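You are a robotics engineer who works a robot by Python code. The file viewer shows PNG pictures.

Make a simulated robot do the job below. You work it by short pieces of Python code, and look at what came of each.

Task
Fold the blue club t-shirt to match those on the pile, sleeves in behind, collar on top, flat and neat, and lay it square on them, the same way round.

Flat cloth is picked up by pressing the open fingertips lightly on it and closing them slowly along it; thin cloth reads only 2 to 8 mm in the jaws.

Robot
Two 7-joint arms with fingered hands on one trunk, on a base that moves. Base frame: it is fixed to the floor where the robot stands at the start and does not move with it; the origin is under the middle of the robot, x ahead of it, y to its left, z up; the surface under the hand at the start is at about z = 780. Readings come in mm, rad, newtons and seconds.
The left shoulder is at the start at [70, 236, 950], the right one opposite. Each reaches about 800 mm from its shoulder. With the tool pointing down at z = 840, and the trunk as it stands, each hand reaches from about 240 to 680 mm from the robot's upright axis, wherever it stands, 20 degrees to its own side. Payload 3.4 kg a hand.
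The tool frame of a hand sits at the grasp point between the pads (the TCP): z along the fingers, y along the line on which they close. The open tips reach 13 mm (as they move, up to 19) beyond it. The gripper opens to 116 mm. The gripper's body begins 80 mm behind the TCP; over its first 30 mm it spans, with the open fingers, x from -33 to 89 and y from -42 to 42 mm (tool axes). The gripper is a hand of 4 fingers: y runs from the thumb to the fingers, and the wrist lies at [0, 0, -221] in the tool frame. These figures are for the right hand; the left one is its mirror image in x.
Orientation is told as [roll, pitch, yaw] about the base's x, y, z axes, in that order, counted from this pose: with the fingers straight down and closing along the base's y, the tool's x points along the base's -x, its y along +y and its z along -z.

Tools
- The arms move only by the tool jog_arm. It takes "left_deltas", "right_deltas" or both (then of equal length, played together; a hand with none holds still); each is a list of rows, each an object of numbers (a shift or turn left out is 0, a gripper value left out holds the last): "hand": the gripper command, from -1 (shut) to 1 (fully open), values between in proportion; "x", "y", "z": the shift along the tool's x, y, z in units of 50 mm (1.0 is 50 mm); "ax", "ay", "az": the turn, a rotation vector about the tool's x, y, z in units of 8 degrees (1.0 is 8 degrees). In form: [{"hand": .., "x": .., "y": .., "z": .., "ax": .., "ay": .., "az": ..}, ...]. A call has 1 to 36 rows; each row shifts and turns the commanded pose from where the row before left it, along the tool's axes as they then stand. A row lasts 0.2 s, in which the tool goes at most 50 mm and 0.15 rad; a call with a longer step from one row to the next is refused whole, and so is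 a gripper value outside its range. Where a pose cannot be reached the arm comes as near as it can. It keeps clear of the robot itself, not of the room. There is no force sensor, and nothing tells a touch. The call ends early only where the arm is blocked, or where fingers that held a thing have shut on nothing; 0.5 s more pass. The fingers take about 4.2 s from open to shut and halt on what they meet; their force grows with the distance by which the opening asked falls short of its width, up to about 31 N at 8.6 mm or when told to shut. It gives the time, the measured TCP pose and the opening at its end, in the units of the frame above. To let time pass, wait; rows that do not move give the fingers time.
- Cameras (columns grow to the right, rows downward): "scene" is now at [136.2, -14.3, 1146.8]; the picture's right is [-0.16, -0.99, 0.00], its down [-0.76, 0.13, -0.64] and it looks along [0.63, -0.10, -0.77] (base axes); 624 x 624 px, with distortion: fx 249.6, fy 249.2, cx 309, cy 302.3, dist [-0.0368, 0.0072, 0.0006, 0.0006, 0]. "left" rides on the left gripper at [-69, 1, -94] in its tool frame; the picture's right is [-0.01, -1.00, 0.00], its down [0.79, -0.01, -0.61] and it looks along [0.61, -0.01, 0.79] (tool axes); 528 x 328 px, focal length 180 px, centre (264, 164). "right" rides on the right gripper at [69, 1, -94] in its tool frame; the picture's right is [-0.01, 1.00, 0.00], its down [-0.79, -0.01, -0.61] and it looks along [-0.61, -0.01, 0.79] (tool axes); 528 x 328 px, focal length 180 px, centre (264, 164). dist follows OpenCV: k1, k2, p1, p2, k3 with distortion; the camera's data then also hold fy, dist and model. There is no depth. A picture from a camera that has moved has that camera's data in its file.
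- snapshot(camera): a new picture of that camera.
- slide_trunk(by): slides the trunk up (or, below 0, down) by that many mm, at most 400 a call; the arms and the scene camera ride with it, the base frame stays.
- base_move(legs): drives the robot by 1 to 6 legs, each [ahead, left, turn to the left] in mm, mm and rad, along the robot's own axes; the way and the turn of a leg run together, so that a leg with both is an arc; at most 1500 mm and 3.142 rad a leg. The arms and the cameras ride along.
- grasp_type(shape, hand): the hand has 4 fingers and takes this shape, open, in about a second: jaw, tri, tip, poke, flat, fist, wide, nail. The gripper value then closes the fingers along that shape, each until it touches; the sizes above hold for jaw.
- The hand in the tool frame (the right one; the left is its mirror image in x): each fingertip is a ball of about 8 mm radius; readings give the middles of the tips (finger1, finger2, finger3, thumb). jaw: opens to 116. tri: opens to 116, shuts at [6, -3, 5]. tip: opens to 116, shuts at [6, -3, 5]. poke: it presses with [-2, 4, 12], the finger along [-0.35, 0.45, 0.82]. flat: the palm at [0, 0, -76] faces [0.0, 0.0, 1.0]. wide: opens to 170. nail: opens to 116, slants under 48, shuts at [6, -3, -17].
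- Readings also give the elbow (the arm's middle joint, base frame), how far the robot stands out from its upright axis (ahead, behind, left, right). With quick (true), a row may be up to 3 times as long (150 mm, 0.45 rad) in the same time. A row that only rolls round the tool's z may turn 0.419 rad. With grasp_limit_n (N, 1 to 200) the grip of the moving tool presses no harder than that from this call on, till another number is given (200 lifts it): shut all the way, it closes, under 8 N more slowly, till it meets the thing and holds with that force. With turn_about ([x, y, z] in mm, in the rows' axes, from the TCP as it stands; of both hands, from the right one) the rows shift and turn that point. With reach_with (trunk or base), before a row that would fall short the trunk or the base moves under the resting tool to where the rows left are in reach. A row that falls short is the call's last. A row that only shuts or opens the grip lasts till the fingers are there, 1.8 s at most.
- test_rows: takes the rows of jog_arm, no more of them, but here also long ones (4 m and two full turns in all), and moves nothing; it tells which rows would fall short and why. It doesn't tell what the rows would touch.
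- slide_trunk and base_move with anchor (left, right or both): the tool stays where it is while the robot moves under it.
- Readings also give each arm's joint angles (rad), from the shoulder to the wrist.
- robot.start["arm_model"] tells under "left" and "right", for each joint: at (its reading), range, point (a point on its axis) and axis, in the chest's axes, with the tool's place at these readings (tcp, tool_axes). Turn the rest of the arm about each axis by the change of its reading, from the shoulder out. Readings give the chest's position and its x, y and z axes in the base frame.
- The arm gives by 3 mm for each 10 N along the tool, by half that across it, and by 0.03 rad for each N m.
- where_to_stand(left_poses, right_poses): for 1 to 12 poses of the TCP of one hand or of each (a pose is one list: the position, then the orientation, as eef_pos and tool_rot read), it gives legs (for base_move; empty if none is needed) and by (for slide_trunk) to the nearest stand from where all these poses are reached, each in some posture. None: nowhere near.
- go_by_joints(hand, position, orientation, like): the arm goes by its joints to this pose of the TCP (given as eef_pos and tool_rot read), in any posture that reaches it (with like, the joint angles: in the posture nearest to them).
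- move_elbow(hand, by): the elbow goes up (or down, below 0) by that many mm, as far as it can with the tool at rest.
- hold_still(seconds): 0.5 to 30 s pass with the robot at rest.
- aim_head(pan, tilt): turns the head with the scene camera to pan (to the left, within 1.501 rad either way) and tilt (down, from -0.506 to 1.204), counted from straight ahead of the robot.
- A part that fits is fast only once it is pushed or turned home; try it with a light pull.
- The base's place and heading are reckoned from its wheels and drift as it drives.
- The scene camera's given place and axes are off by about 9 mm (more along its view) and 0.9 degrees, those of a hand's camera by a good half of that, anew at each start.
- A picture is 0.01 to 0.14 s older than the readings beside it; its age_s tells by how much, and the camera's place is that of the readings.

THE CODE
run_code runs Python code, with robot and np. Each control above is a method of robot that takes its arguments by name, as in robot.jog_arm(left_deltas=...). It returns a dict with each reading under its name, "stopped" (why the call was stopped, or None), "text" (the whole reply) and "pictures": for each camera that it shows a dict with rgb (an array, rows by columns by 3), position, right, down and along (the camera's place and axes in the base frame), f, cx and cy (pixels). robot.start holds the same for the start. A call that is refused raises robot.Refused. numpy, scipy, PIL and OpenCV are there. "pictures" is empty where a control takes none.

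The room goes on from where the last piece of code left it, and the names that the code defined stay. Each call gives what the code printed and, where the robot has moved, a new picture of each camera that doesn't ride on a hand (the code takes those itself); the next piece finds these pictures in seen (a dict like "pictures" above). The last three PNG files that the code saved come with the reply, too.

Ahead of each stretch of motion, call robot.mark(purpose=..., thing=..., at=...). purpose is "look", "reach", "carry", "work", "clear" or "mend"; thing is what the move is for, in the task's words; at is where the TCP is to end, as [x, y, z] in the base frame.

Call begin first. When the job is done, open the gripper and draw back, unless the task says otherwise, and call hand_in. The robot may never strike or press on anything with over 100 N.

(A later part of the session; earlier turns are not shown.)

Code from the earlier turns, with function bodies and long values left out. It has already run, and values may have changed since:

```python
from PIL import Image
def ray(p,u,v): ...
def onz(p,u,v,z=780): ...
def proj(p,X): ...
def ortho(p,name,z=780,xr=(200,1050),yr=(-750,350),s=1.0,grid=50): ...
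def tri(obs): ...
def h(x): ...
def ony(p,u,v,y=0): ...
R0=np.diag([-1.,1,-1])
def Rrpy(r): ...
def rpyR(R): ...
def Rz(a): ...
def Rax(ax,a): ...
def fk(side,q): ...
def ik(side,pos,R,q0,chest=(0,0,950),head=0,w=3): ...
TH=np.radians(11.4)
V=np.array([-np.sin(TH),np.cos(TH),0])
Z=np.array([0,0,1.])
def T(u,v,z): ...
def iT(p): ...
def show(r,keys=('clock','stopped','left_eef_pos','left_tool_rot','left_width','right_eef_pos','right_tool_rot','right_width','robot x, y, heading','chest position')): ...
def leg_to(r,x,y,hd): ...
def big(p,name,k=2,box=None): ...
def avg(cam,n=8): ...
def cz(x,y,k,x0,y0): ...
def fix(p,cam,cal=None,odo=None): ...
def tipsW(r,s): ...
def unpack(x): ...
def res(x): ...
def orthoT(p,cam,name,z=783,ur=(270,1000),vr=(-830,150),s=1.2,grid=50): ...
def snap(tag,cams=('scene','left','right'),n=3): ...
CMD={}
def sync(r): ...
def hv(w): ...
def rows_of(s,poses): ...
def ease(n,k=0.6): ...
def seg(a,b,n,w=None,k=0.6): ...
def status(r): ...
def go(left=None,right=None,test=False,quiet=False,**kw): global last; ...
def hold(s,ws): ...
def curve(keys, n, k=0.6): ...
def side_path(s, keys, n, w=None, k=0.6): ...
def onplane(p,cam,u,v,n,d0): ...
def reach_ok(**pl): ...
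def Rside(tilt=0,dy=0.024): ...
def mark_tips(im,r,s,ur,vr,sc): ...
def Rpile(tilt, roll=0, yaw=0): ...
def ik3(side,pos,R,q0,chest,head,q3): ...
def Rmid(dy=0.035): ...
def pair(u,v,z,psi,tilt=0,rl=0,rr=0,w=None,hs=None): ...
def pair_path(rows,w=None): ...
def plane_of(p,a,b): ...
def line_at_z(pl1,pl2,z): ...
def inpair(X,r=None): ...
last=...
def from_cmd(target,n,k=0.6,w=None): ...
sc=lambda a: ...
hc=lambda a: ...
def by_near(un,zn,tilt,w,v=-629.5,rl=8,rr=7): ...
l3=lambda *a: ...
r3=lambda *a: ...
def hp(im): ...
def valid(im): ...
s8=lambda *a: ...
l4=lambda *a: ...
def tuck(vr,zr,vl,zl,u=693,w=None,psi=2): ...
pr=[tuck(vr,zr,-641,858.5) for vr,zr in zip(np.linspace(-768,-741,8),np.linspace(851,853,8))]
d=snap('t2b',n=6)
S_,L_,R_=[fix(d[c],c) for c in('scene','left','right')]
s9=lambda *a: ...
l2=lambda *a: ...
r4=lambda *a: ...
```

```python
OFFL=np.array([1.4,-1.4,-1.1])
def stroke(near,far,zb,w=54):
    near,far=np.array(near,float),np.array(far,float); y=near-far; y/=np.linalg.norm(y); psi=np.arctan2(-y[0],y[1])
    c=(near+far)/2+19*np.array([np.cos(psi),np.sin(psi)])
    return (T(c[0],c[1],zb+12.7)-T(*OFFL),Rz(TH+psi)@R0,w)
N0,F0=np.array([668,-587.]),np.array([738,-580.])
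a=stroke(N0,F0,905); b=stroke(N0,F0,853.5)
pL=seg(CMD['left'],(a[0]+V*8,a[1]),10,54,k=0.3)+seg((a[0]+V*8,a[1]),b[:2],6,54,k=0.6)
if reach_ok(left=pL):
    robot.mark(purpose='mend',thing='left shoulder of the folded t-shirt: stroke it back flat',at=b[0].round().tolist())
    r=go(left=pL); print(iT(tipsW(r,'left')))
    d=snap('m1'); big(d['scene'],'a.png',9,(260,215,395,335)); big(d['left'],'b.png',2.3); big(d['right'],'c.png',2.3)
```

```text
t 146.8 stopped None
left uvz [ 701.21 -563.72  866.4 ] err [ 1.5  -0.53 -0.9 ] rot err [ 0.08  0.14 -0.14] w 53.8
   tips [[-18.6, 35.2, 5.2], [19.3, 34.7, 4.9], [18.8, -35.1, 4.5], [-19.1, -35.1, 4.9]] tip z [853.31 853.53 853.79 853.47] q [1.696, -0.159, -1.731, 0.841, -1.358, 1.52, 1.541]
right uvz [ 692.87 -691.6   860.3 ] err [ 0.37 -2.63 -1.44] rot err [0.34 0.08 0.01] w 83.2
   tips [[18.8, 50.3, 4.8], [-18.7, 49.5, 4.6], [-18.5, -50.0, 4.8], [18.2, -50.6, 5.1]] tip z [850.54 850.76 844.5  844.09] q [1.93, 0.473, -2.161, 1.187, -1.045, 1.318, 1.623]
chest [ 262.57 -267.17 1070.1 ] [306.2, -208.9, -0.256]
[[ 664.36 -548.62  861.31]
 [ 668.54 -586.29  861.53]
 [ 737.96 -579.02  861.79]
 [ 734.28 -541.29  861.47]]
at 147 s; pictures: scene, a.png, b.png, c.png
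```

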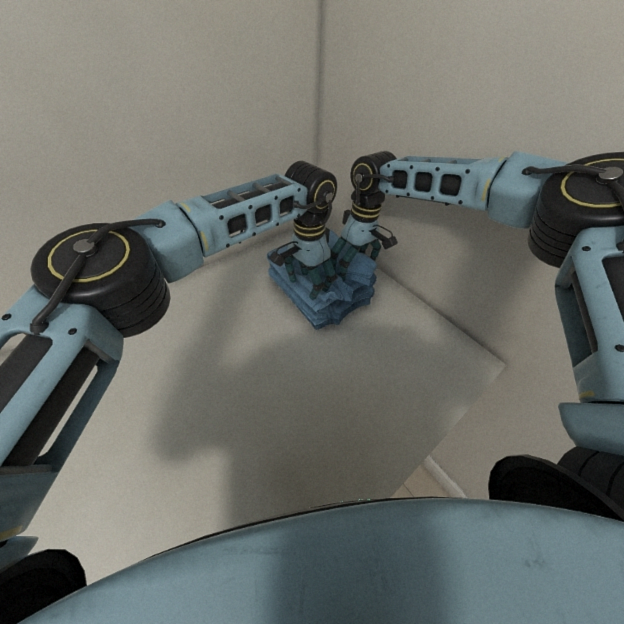

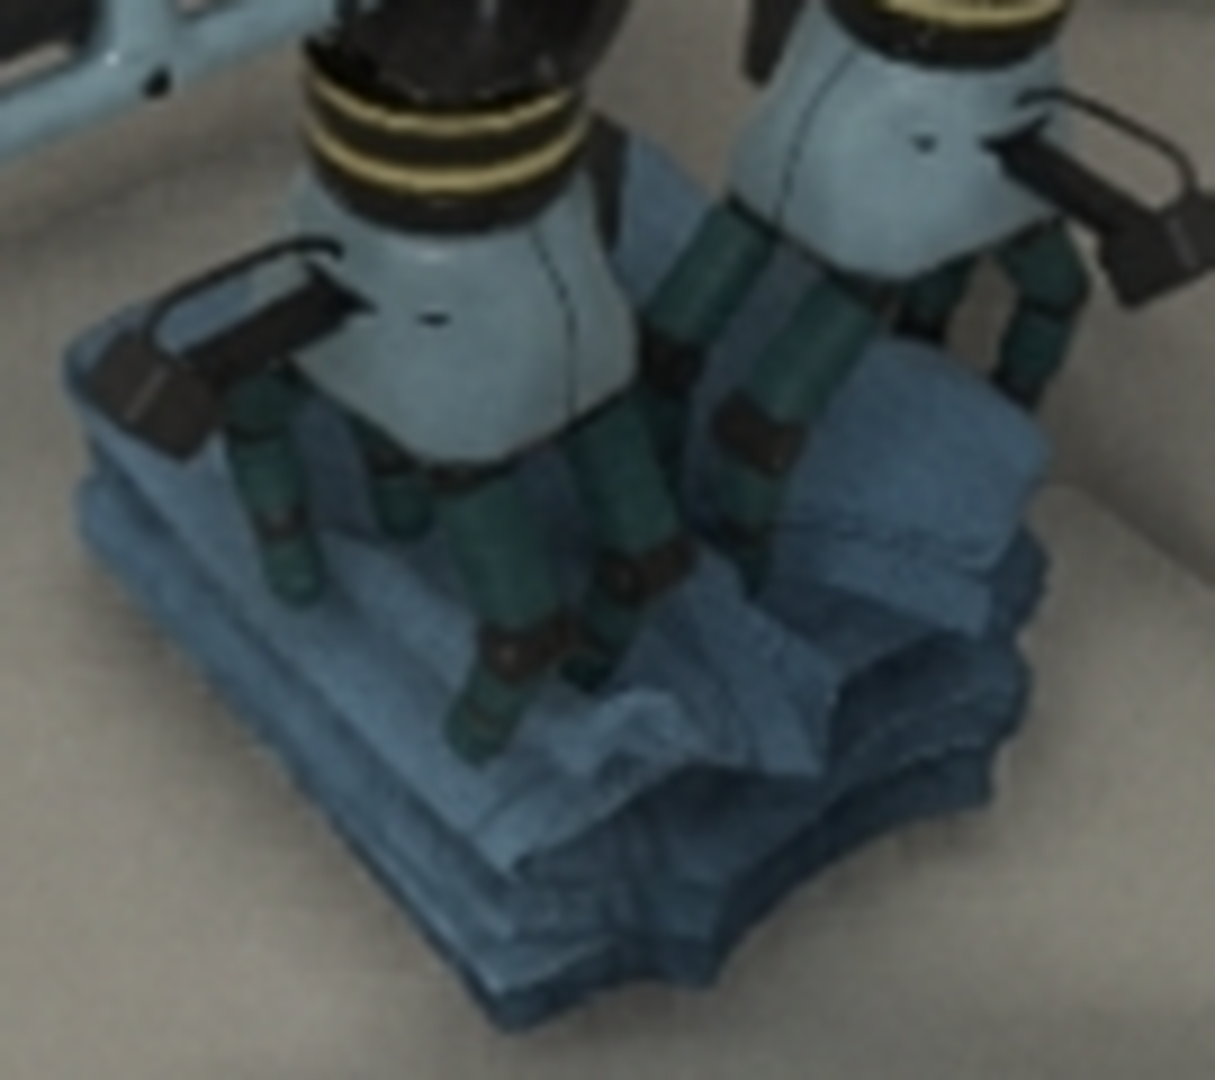

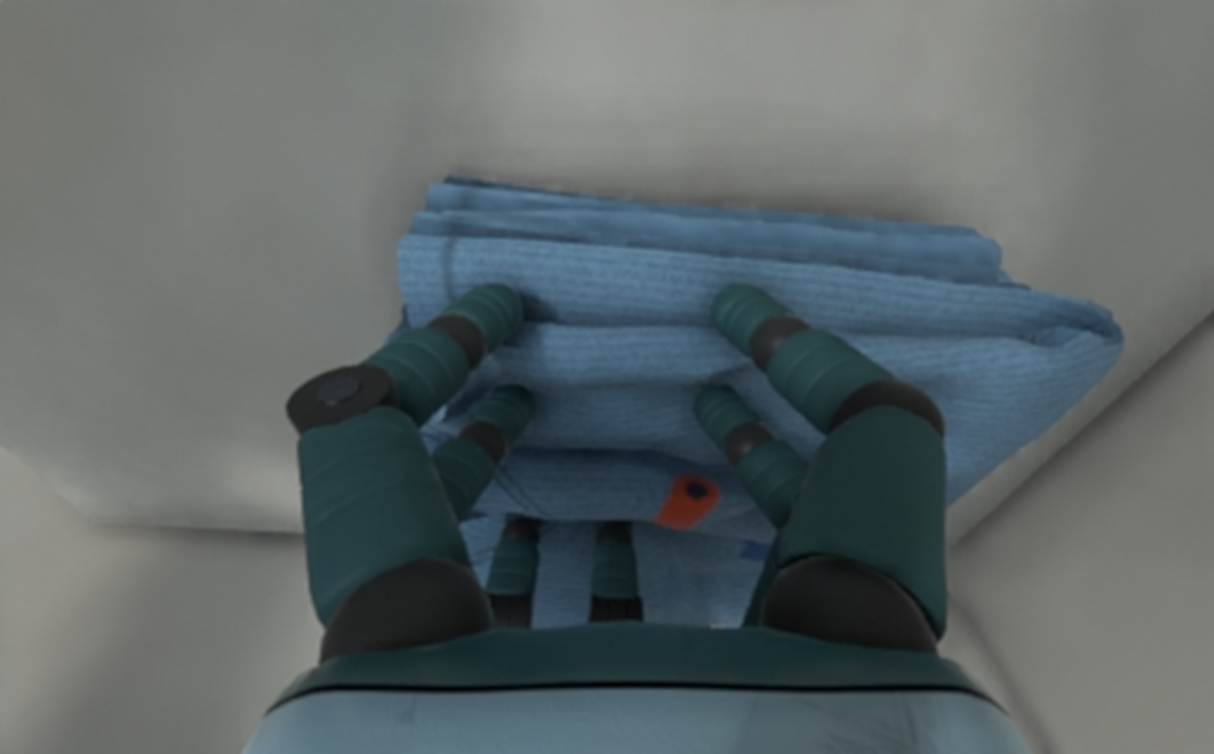

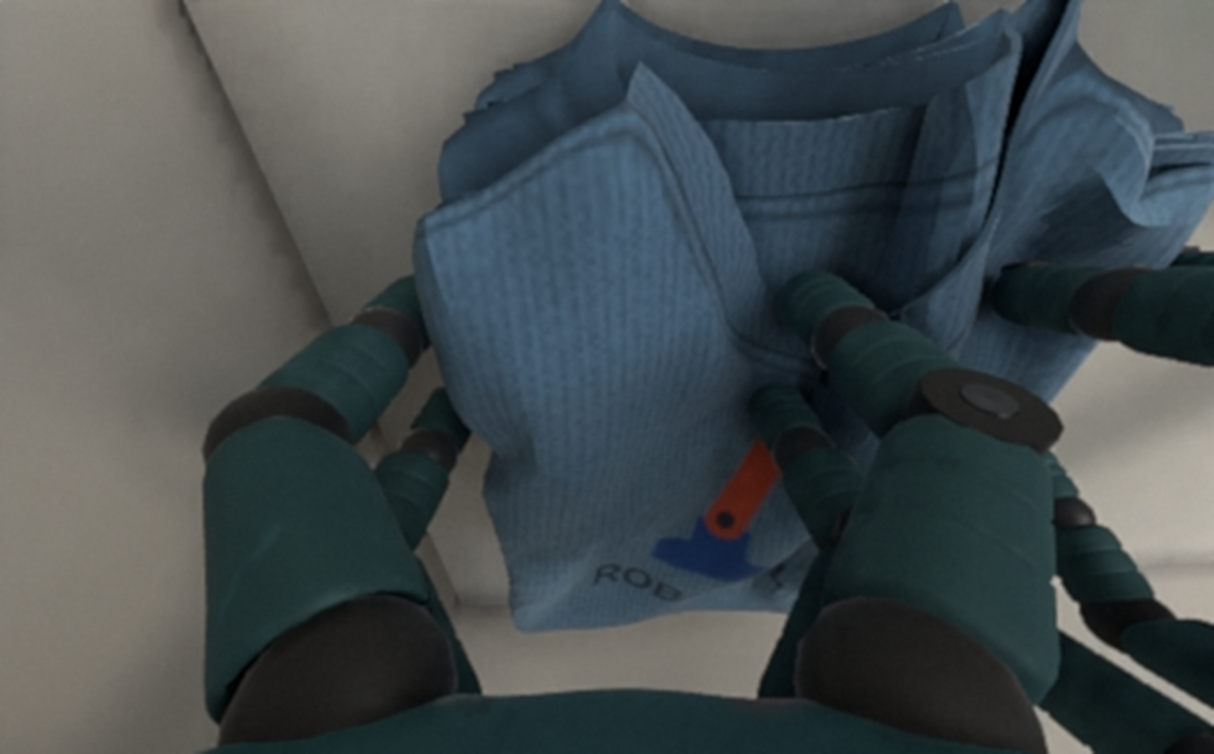

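```python
N1,F1=np.array([677,-546.]),np.array([745,-559.])
pL=[stroke(N0+(N1-N0)*t,F0+(F1-F0)*t,853.5) for t in 0.6*ease(6,0.4)]
if reach_ok(left=pL):
    r=go(left=pL); print(iT(tipsW(r,'left')))
    d=snap('m2'); big(d['scene'],'a.png',9,(260,215,395,335)); big(d['left'],'b.png',2.3); big(d['right'],'c.png',2.3)
```

```text
t 148.4 stopped None
left uvz [ 709.2  -545.85  866.  ] err [ 1.42 -1.3  -1.3 ] rot err [0.11 0.01 0.27] w 53.8
   tips [[-18.6, 35.2, 5.2], [19.3, 34.7, 4.9], [18.8, -35.1, 4.5], [-19.1, -35.1, 4.9]] tip z [852.84 853.06 853.46 853.14] q [1.703, -0.07, -1.728, 0.956, -1.368, 1.511, 1.4]
right uvz [ 692.87 -691.6   860.3 ] err [ 0.37 -2.63 -1.44] rot err [0.34 0.08 0.01] w 83.8
   tips [[18.8, 50.3, 4.8], [-19.1, 49.4, 5.2], [-18.5, -50.0, 4.8], [18.2, -50.6, 5.1]] tip z [850.54 850.16 844.5  844.09] q [1.93, 0.473, -2.161, 1.187, -1.045, 1.318, 1.623]
chest [ 262.57 -267.17 1070.1 ] [306.2, -208.9, -0.256]
[[ 675.34 -524.9   860.84]
 [ 673.27 -562.74  861.06]
 [ 742.95 -566.97  861.46]
 [ 745.51 -529.16  861.14]]
at 149 s; pictures: scene, a.png, b.png, c.png
```

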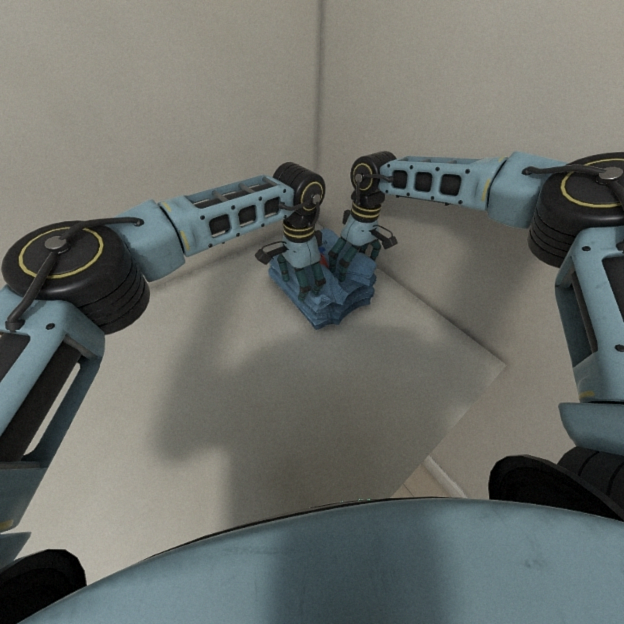

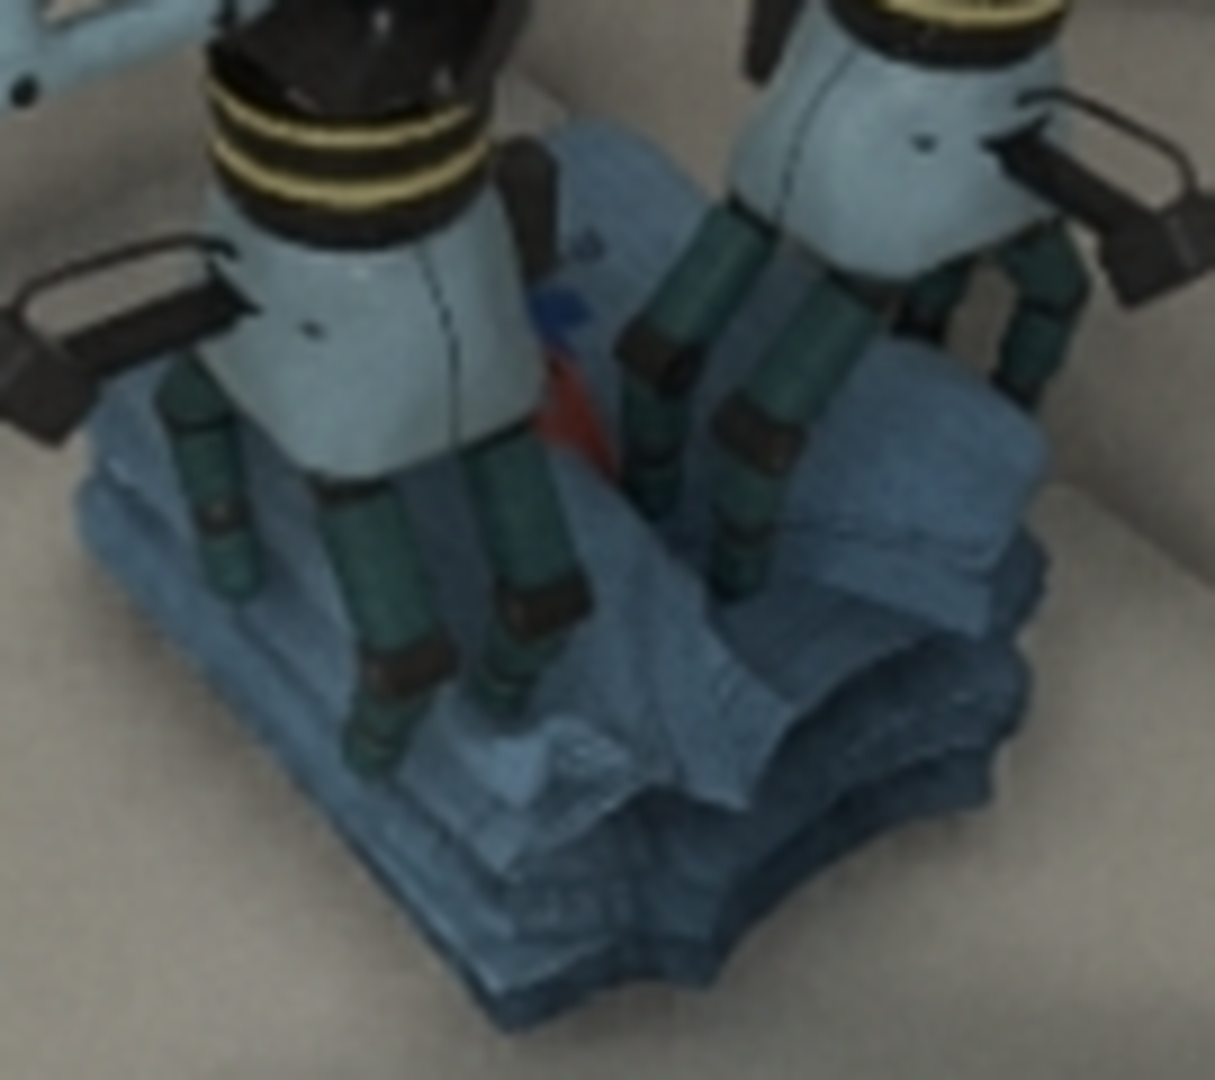

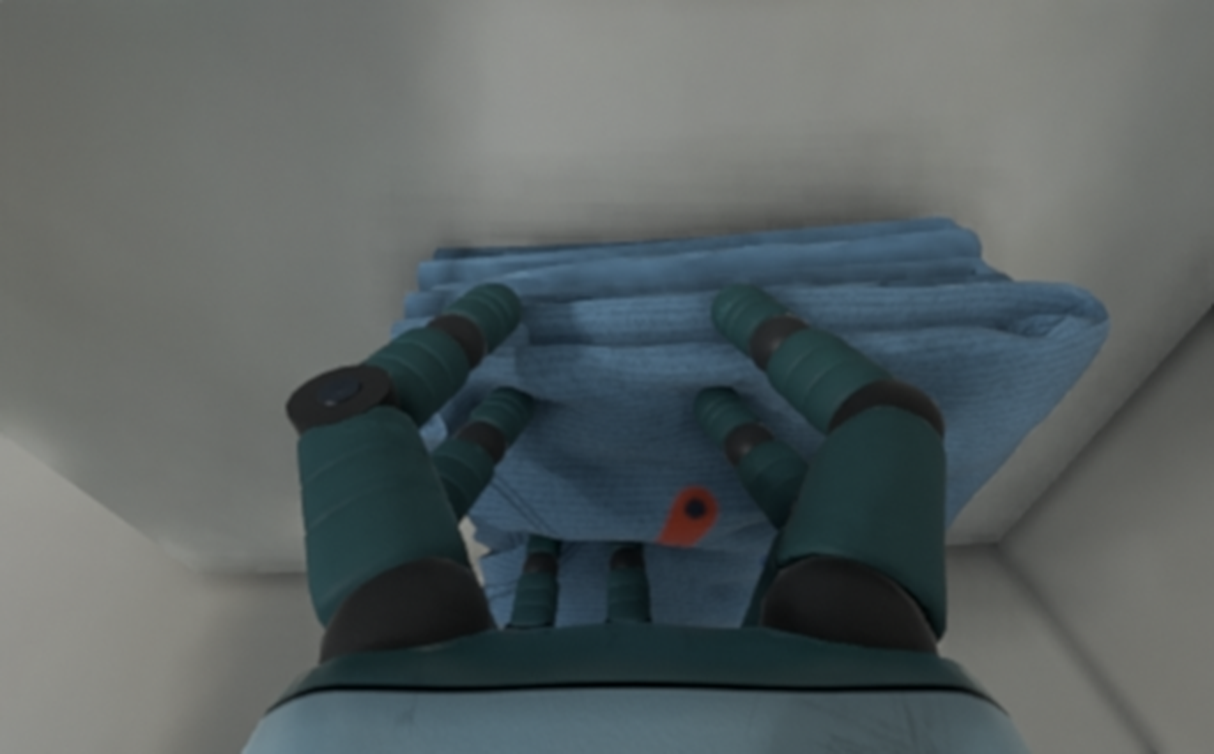

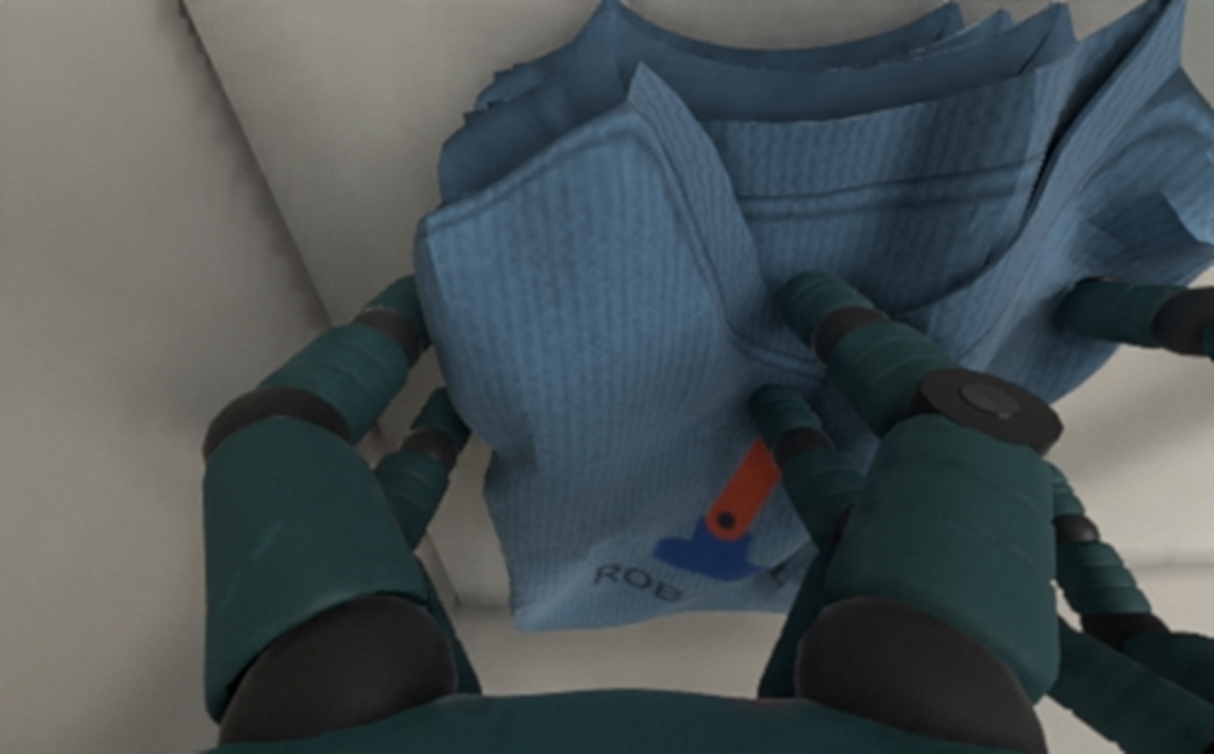

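```python
Nc,Fc=N0+(N1-N0)*.6,F0+(F1-F0)*.6
N2,F2=np.array([676,-547.]),np.array([745,-553.])
pL=[stroke(Nc+(N2-Nc)*t,Fc+(F2-Fc)*t,853.5) for t in ease(5,0.4)]
if reach_ok(left=pL):
    r=go(left=pL); print(iT(tipsW(r,'left')))
    d=snap('m3'); big(d['scene'],'a.png',9,(260,215,395,335)); big(d['left'],'b.png',2.3); big(d['right'],'c.png',2.3)
```

```text
t 151.0 stopped None
left uvz [ 712.48 -530.59  866.6 ] err [ 1.73 -0.92 -0.7 ] rot err [ 0.16  0.13 -0.06] w 53.8
   tips [[-18.6, 35.2, 5.2], [19.3, 34.7, 4.9], [18.8, -35.1, 4.5], [-19.1, -35.1, 4.9]] tip z [853.53 853.71 853.97 853.69] q [1.712, 0.0, -1.73, 1.052, -1.372, 1.506, 1.405]
right uvz [ 692.87 -691.6   860.2 ] err [ 0.37 -2.63 -1.54] rot err [0.34 0.08 0.01] w 83.0
   tips [[18.8, 50.3, 4.8], [-18.7, 49.7, 4.2], [-18.5, -50.0, 4.8], [18.2, -50.6, 5.1]] tip z [850.44 851.08 844.4  843.99] q [1.93, 0.473, -2.161, 1.187, -1.045, 1.318, 1.623]
chest [ 262.69 -267.09 1070.1 ] [306.2, -208.9, -0.256]
[[ 679.04 -508.97  861.53]
 [ 676.21 -546.76  861.71]
 [ 745.79 -552.38  861.97]
 [ 749.11 -514.63  861.69]]
at 151 s; pictures: scene, a.png, b.png, c.png
```

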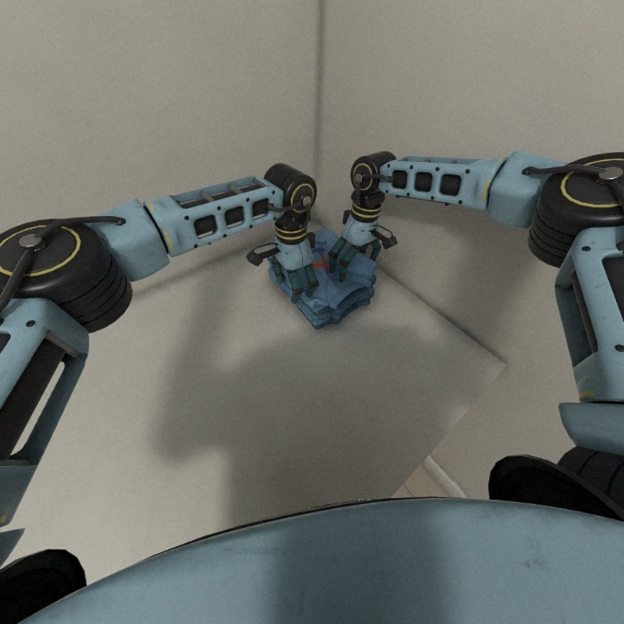

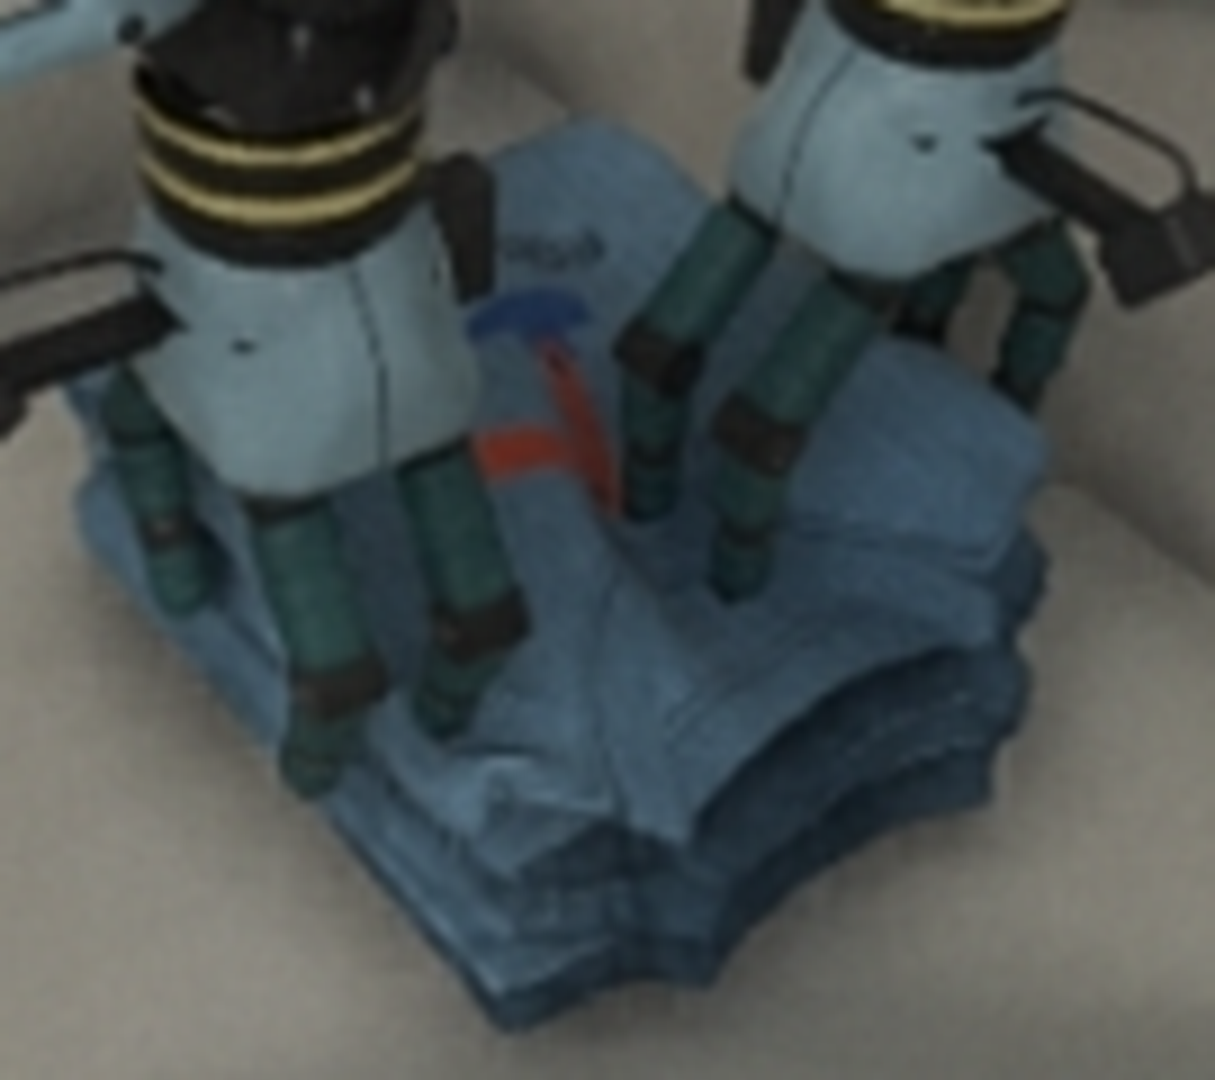

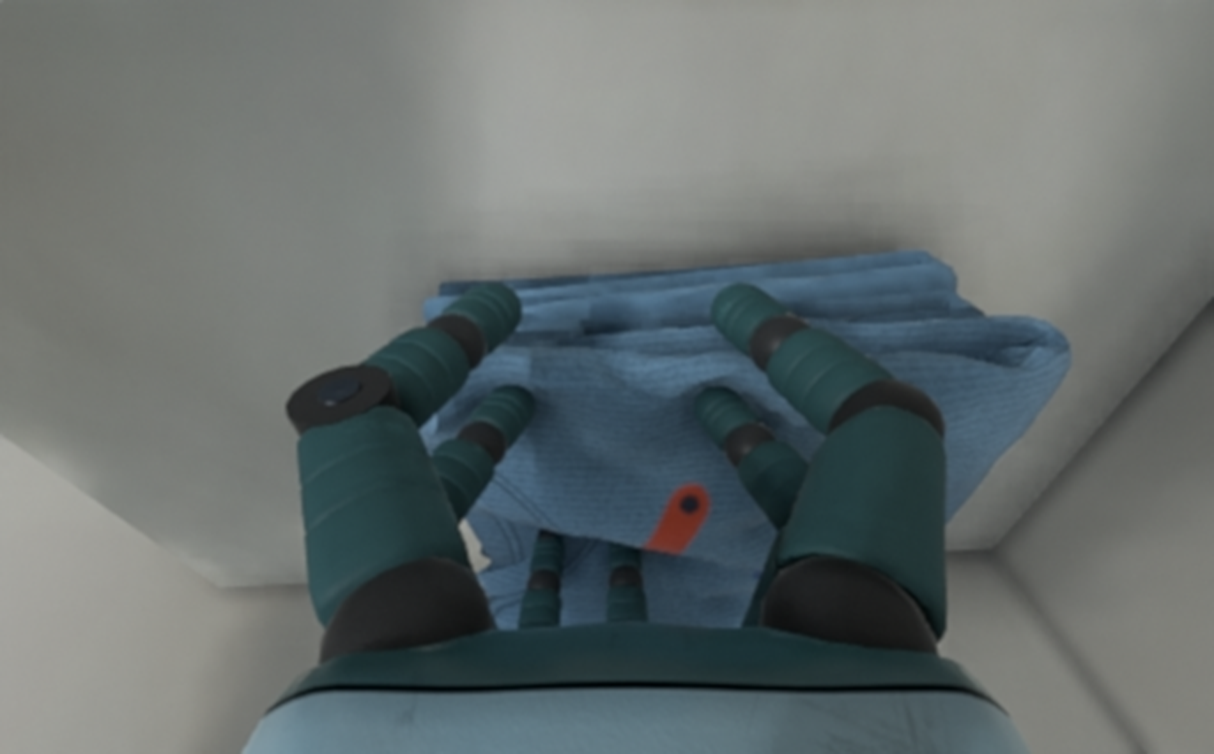

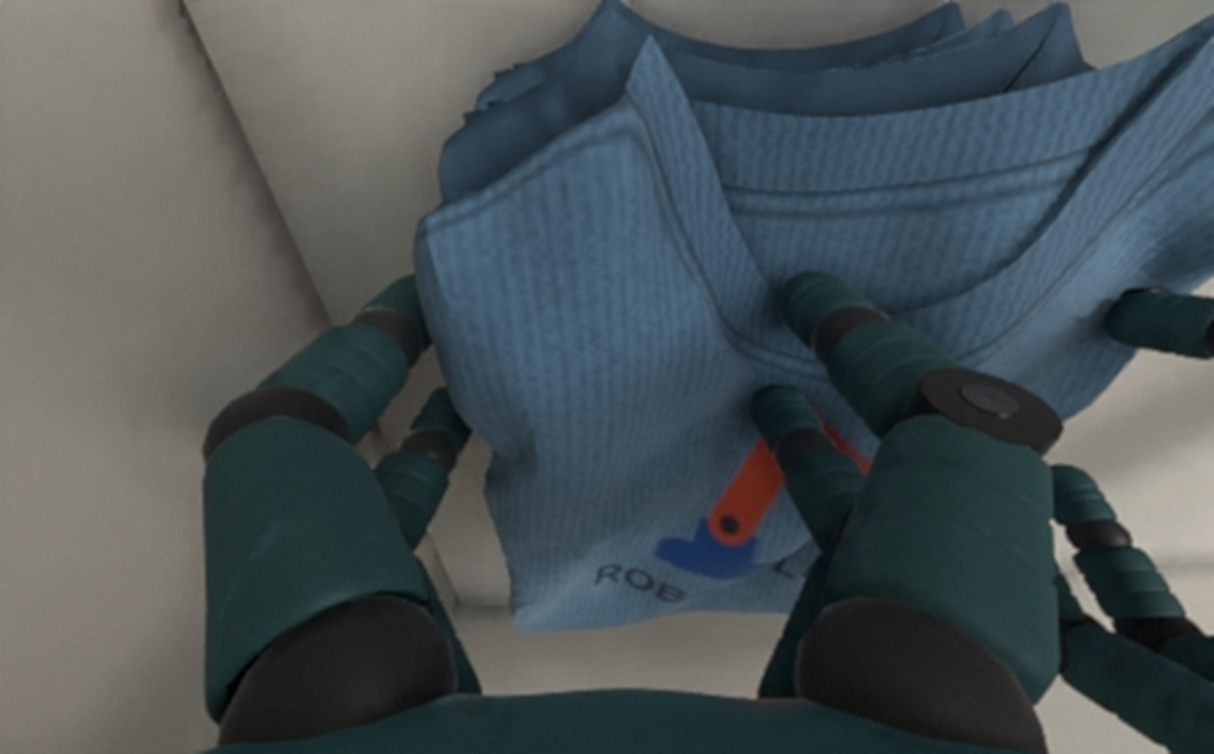

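```python
w0=84.7
def tk(vr,zr,lam):
    lam=np.radians(lam); D=w0+16; p=tuck(vr,zr,vr+D*np.cos(lam),zr+D*np.sin(lam)); return (p[0],p[1],None)
pr=[tk(*k) for k in((-741,853,6),(-742,852.5,9),(-746,852,11),(-753,852,11),(-759,855,11),(-762,866,10),(-762,885,8),(-760,912,6),(-756,940,4),(-753,962,3),(-752,972,3))]
p,R=CMD['left']
pL=[(p,R,None)]*4+seg((p,R),(p+Z*115+V*0,R),7,None,k=0.7)
if reach_ok(left=pL,right=pr):
    robot.mark(purpose='clear',thing='folded blue club t-shirt on the pile',at=pr[-1][0].round().tolist())
    r=go(left=pL,right=pr); print(iT(r['right_elbow']))
    d=snap('m4',n=6); big(d['scene'],'a.png',8,(250,210,400,340)); big(d['left'],'b.png',4,(124,20,424,240)); big(d['right'],'c.png',4,(150,0,450,220))
```

```text
t 153.8 stopped None
left uvz [ 712.19 -530.54  980.9 ] err [ 1.44 -0.86 -1.4 ] rot err [ 0.27  0.15 -0.06] w 53.8
   tips [[-18.6, 35.2, 5.2], [19.3, 34.7, 4.9], [18.8, -35.1, 4.5], [-19.1, -35.1, 4.9]] tip z [967.86 967.97 968.24 968.03] q [1.887, -0.052, -1.621, 0.908, -1.281, 1.714, 1.342]
right uvz [ 693.85 -702.4   979.5 ] err [ 1.35 -2.73 -1.13] rot err [-0.07  0.21  0.01] w 83.8
   tips [[18.8, 50.3, 4.8], [-19.4, 50.2, 5.4], [-18.5, -50.0, 4.8], [18.2, -50.6, 5.1]] tip z [969.36 968.68 964.07 963.81] q [2.073, 0.429, -2.077, 1.018, -0.993, 1.59, 1.557]
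chest [ 262.59 -267.07 1070.1 ] [306.2, -208.9, -0.256]
[ 387.81 -692.31 1183.  ]
at 154 s; pictures: scene, a.png, b.png, c.png
```

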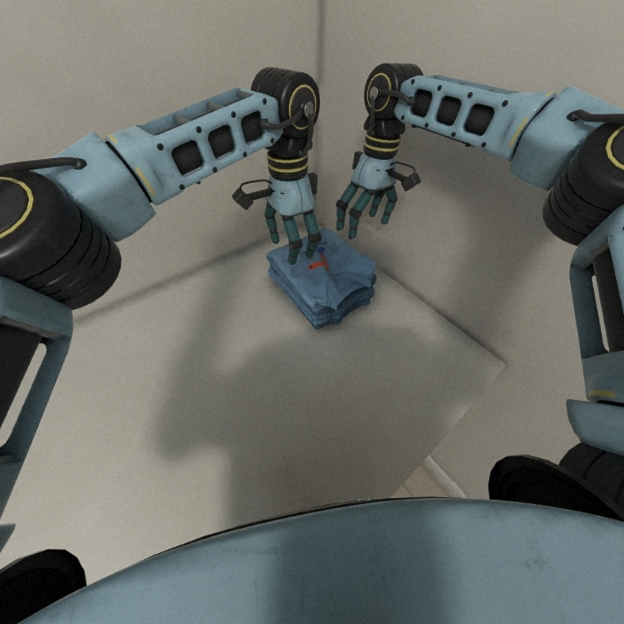

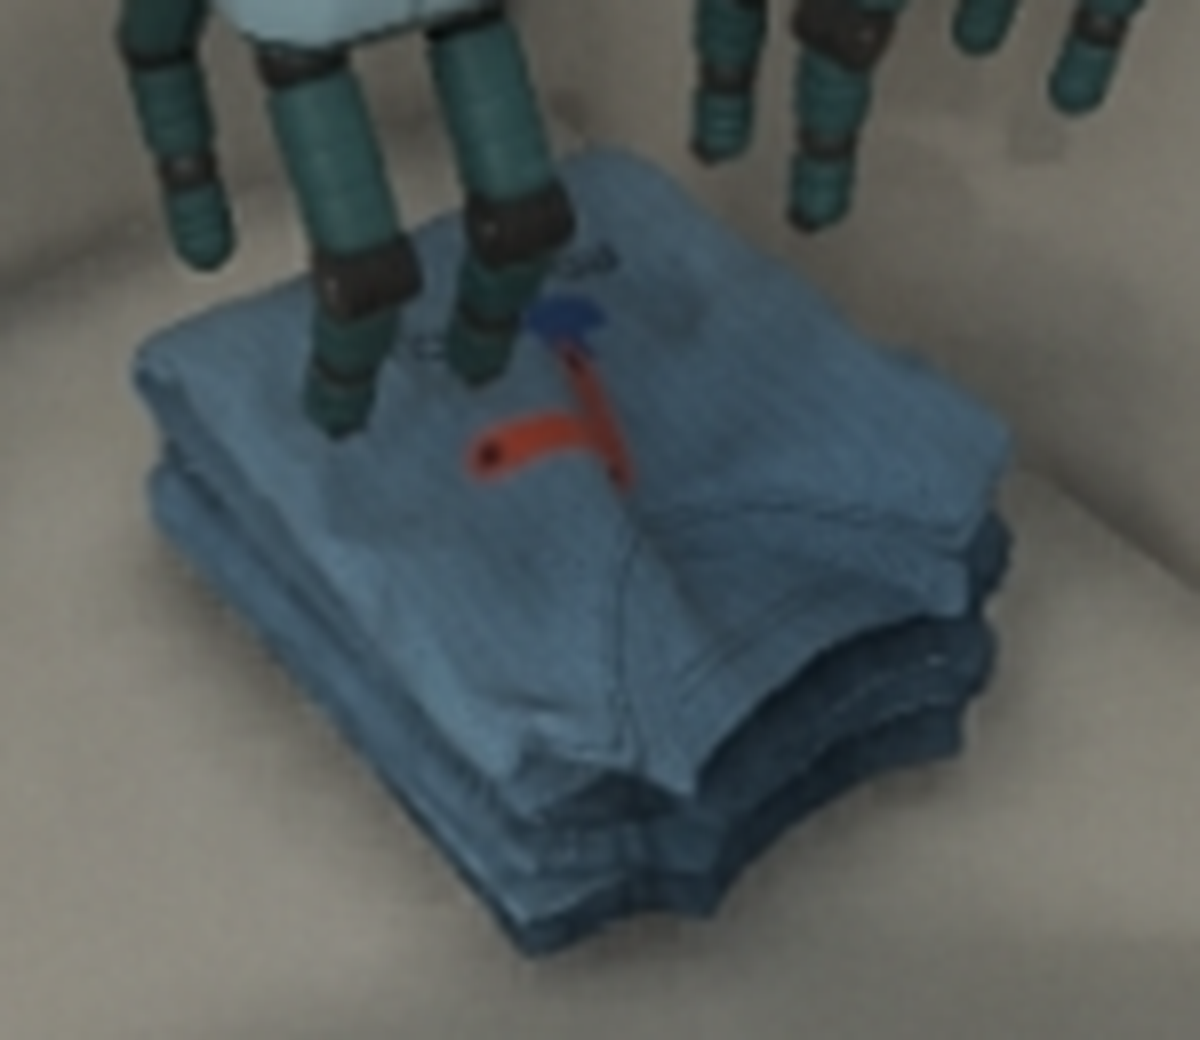

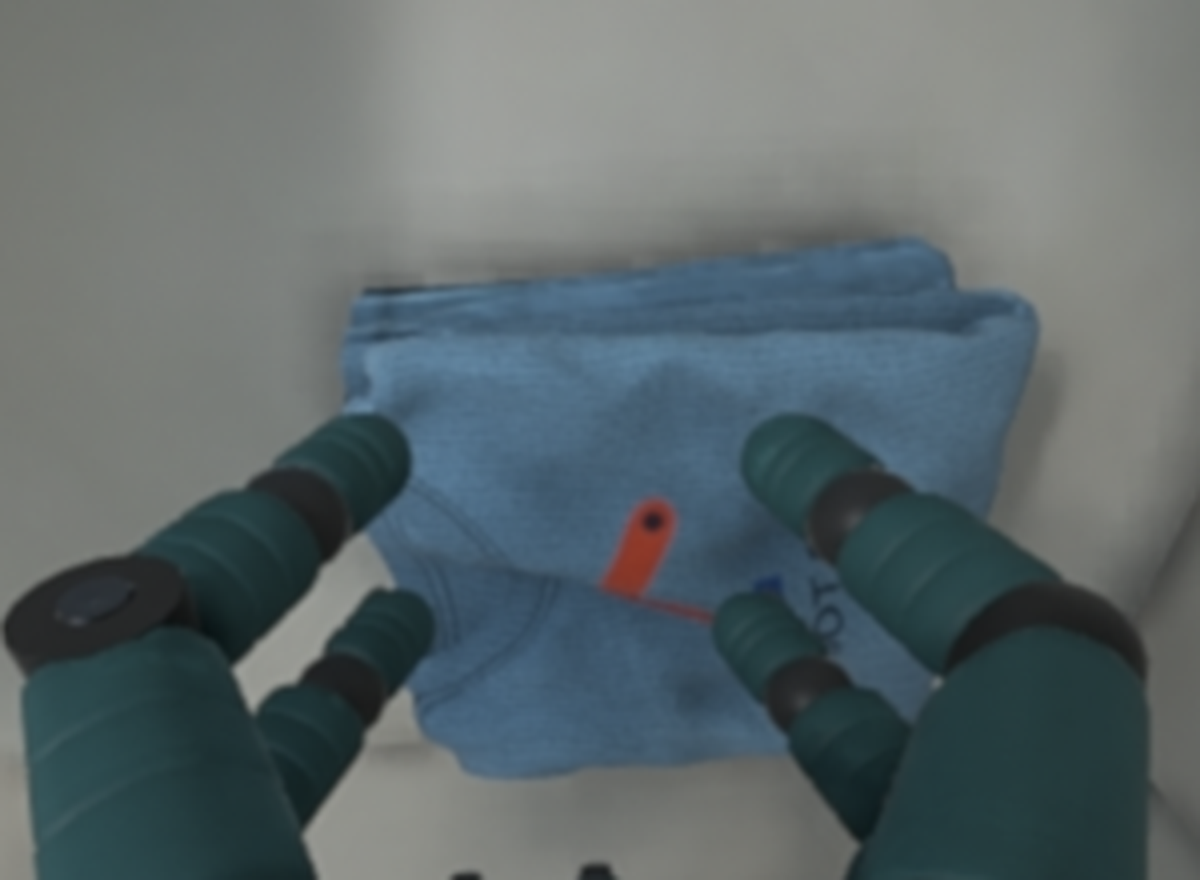

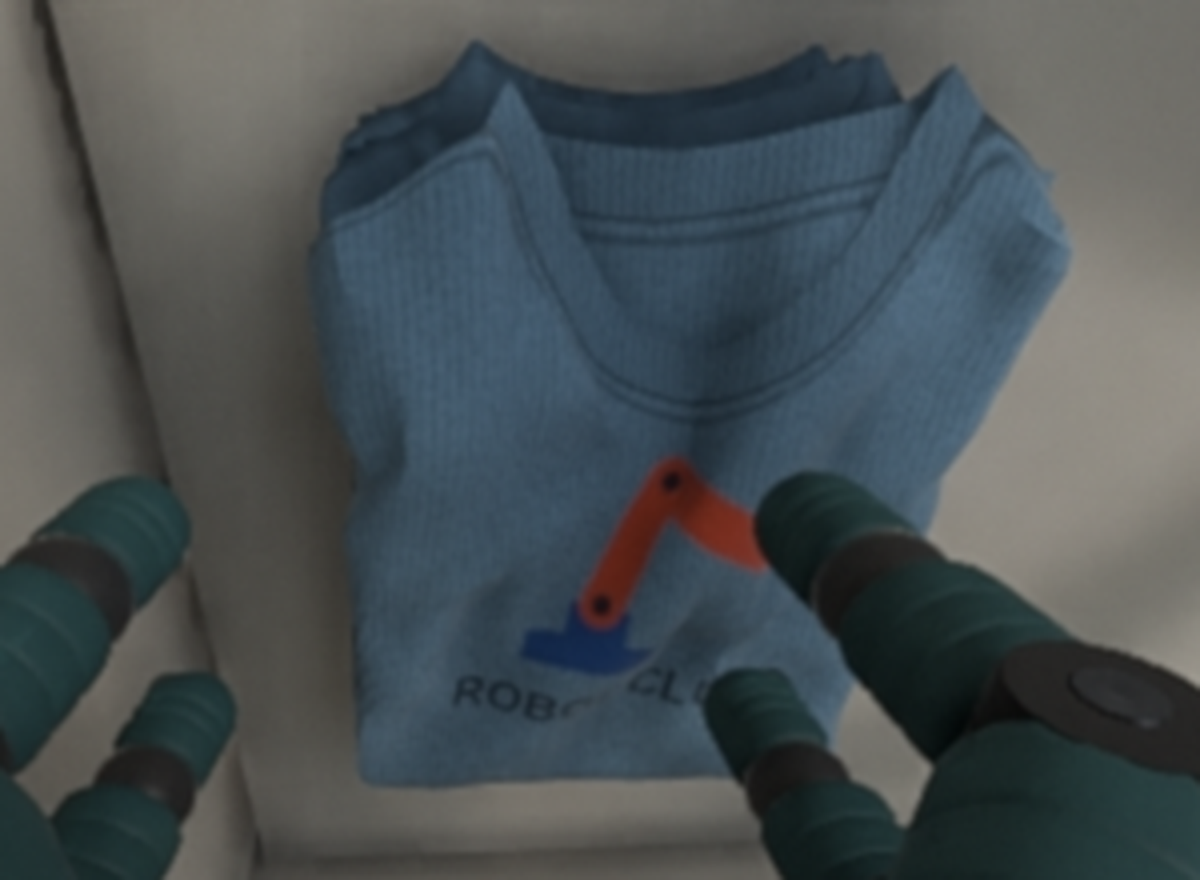

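```python
S_,L_,R_=[fix(d[c],c) for c in('scene','left','right')]
s8=lambda *a:(S_,*cz(*a,8,250,210)); l4=lambda *a:(L_,*cz(*a,4,124,20)); r4=lambda *a:(R_,*cz(*a,4,150,0))
for nm,o in(('R collar tip',[s8(968,615),r4(510,80)]),('L collar tip',[s8(692,797),r4(953,65)]),
 ('logo tip',[s8(488,455),l4(652,522)]),('logo elbow',[s8(617,472),r4(671,481)]),('logo base',[s8(572,357),r4(601,605)]),('R',[s8(605,262),r4(467,692)]),
 ('R sh',[s8(1012,450),l4(465,770),r4(328,228)]),('R neck',[s8(965,560),r4(487,128)]),('L neck',[s8(635,765),r4(985,112)]),('L notch',[s8(527,733),r4(1070,245)]),('neck seam on ridge',[s8(632,545),l4(555,582)]),('ridge red',[s8(585,450),l4(600,590)]),('base left',[s8(524,322),l4(775,575),r4(650,650)])):
    X,e=tri(o); print(nm,iT(X),e)
ur,vr=(580,890),(-780,-490)
Image.fromarray(np.hstack([orthoT(d[c],c,None,z=860,ur=ur,vr=vr,s=2,grid=20) for c in('left','right')])).save('a.png')
```

```text
R collar tip [ 620.86 -687.48  845.  ] [[-0.1, -0.1], [-0.2, -0.4]]
L collar tip [ 614.66 -576.57  844.7 ] [[0.0, -0.0], [-0.0, 0.0]]
logo tip [ 736.21 -595.06  871.6 ] [[0.3, -0.3], [-0.1, -0.8]]
logo elbow [ 718.54 -630.06  858.9 ] [[-0.1, -0.2], [-0.1, -0.4]]
logo base [ 762.8  -646.83  865.  ] [[0.2, 0.2], [0.1, 0.4]]
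R [ 804.56 -691.67  858.9 ] [[-0.2, -0.4], [-0.1, -0.8]]
R sh [ 649.7  -730.63  868.2 ] [[0.6, -0.4], [1.0, -0.4], [1.2, -1.6]]
R neck [ 630.7  -693.34  856.5 ] [[0.0, -0.0], [0.0, 0.1]]
L neck [ 625.74 -567.17  852.3 ] [[0.9, 0.5], [0.4, 2.6]]
L notch [ 648.35 -542.05  865.1 ] [[-0.8, -0.7], [-0.3, -2.2]]
neck seam on ridge [ 698.54 -626.02  853.  ] [[1.6, -2.2], [-0.7, -4.1]]
ridge red [ 716.6  -616.91  878.2 ] [[0.6, -0.8], [-0.2, -1.5]]
base left [ 778.47 -630.31  871.7 ] [[-2.6, 1.6], [-2.2, 3.9], [-1.4, 1.1]]
at 154 s; pictures: a.png
```

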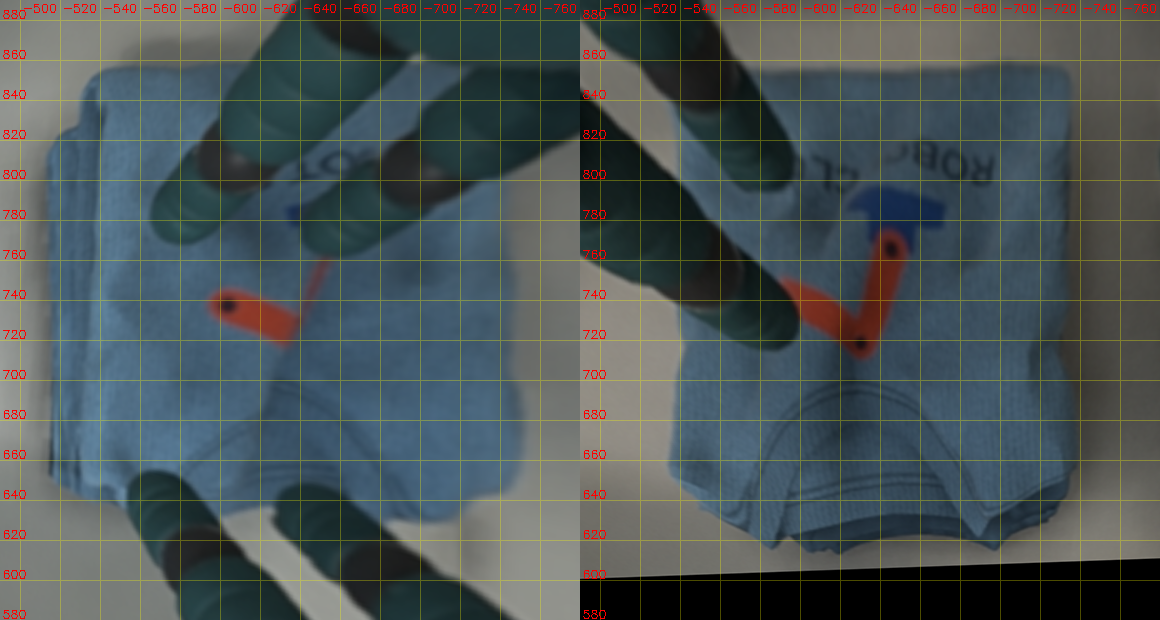

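```python
def pat(ul,vl,psi,zb,w):
    y=np.array([-np.sin(np.radians(psi)),np.cos(np.radians(psi))]); c=np.array([ul,vl])-y*(w/2+8)
    return (T(c[0],c[1],zb+12.8)-T(1.0,-2.6,-1.2),Rz(TH+np.radians(psi))@R0,w)
a=pat(743,-615,-10,895,84.7); b=pat(743,-615,-10,849,84.7)
pr=seg(CMD['right'],a[:2],6,None,k=0.3)+seg(a[:2],b[:2],7,None,k=0.6)
pL=seg(CMD['left'],(T(640,-420,1010),Rz(TH+np.radians(80))@R0),13,116,k=0.6)
if reach_ok(left=pL,right=pr):
    robot.mark(purpose='mend',thing='ridge in the folded t-shirt: pat it flat',at=b[0].round().tolist())
    r=go(left=pL,right=pr); print(iT(tipsW(r,'right')),iT(r['right_elbow']))
    d=snap('m5'); big(d['scene'],'a.png',8,(250,210,400,340)); big(d['right'],'c.png',2.3)
```

```text
t 157.0 stopped None
left uvz [ 641.56 -420.4  1009.3 ] err [ 1.56 -0.4  -0.7 ] rot err [ 0.    0.   -0.01] w 115.0
   tips [[-17.9, 66.9, 3.2], [19.3, 65.5, 3.9], [18.5, -65.7, 5.0], [-18.9, -65.8, 4.0]] tip z [998.1 997.4 996.3 997.3] q [1.974, 0.386, -1.522, 1.681, -1.178, 1.723, 1.618]
right uvz [ 734.75 -663.52  863.5 ] err [ 1.49 -1.53  0.5 ] rot err [-0.17 -0.   -0.08] w 83.5
   tips [[18.8, 50.3, 4.8], [-19.4, 50.2, 5.4], [-18.5, -50.0, 4.8], [18.2, -50.6, 5.1]] tip z [850.55 849.95 850.85 850.55] q [1.89, 0.262, -2.178, 0.976, -1.016, 1.344, 1.845]
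chest [ 262.3  -265.99 1070.1 ] [306.2, -208.9, -0.256]
[[ 725.04 -610.72  858.55]
 [ 762.63 -617.51  857.95]
 [ 744.21 -716.    858.85]
 [ 707.97 -710.17  858.55]] [ 431.98 -665.51 1140.  ]
at 158 s; pictures: scene, a.png, c.png
```

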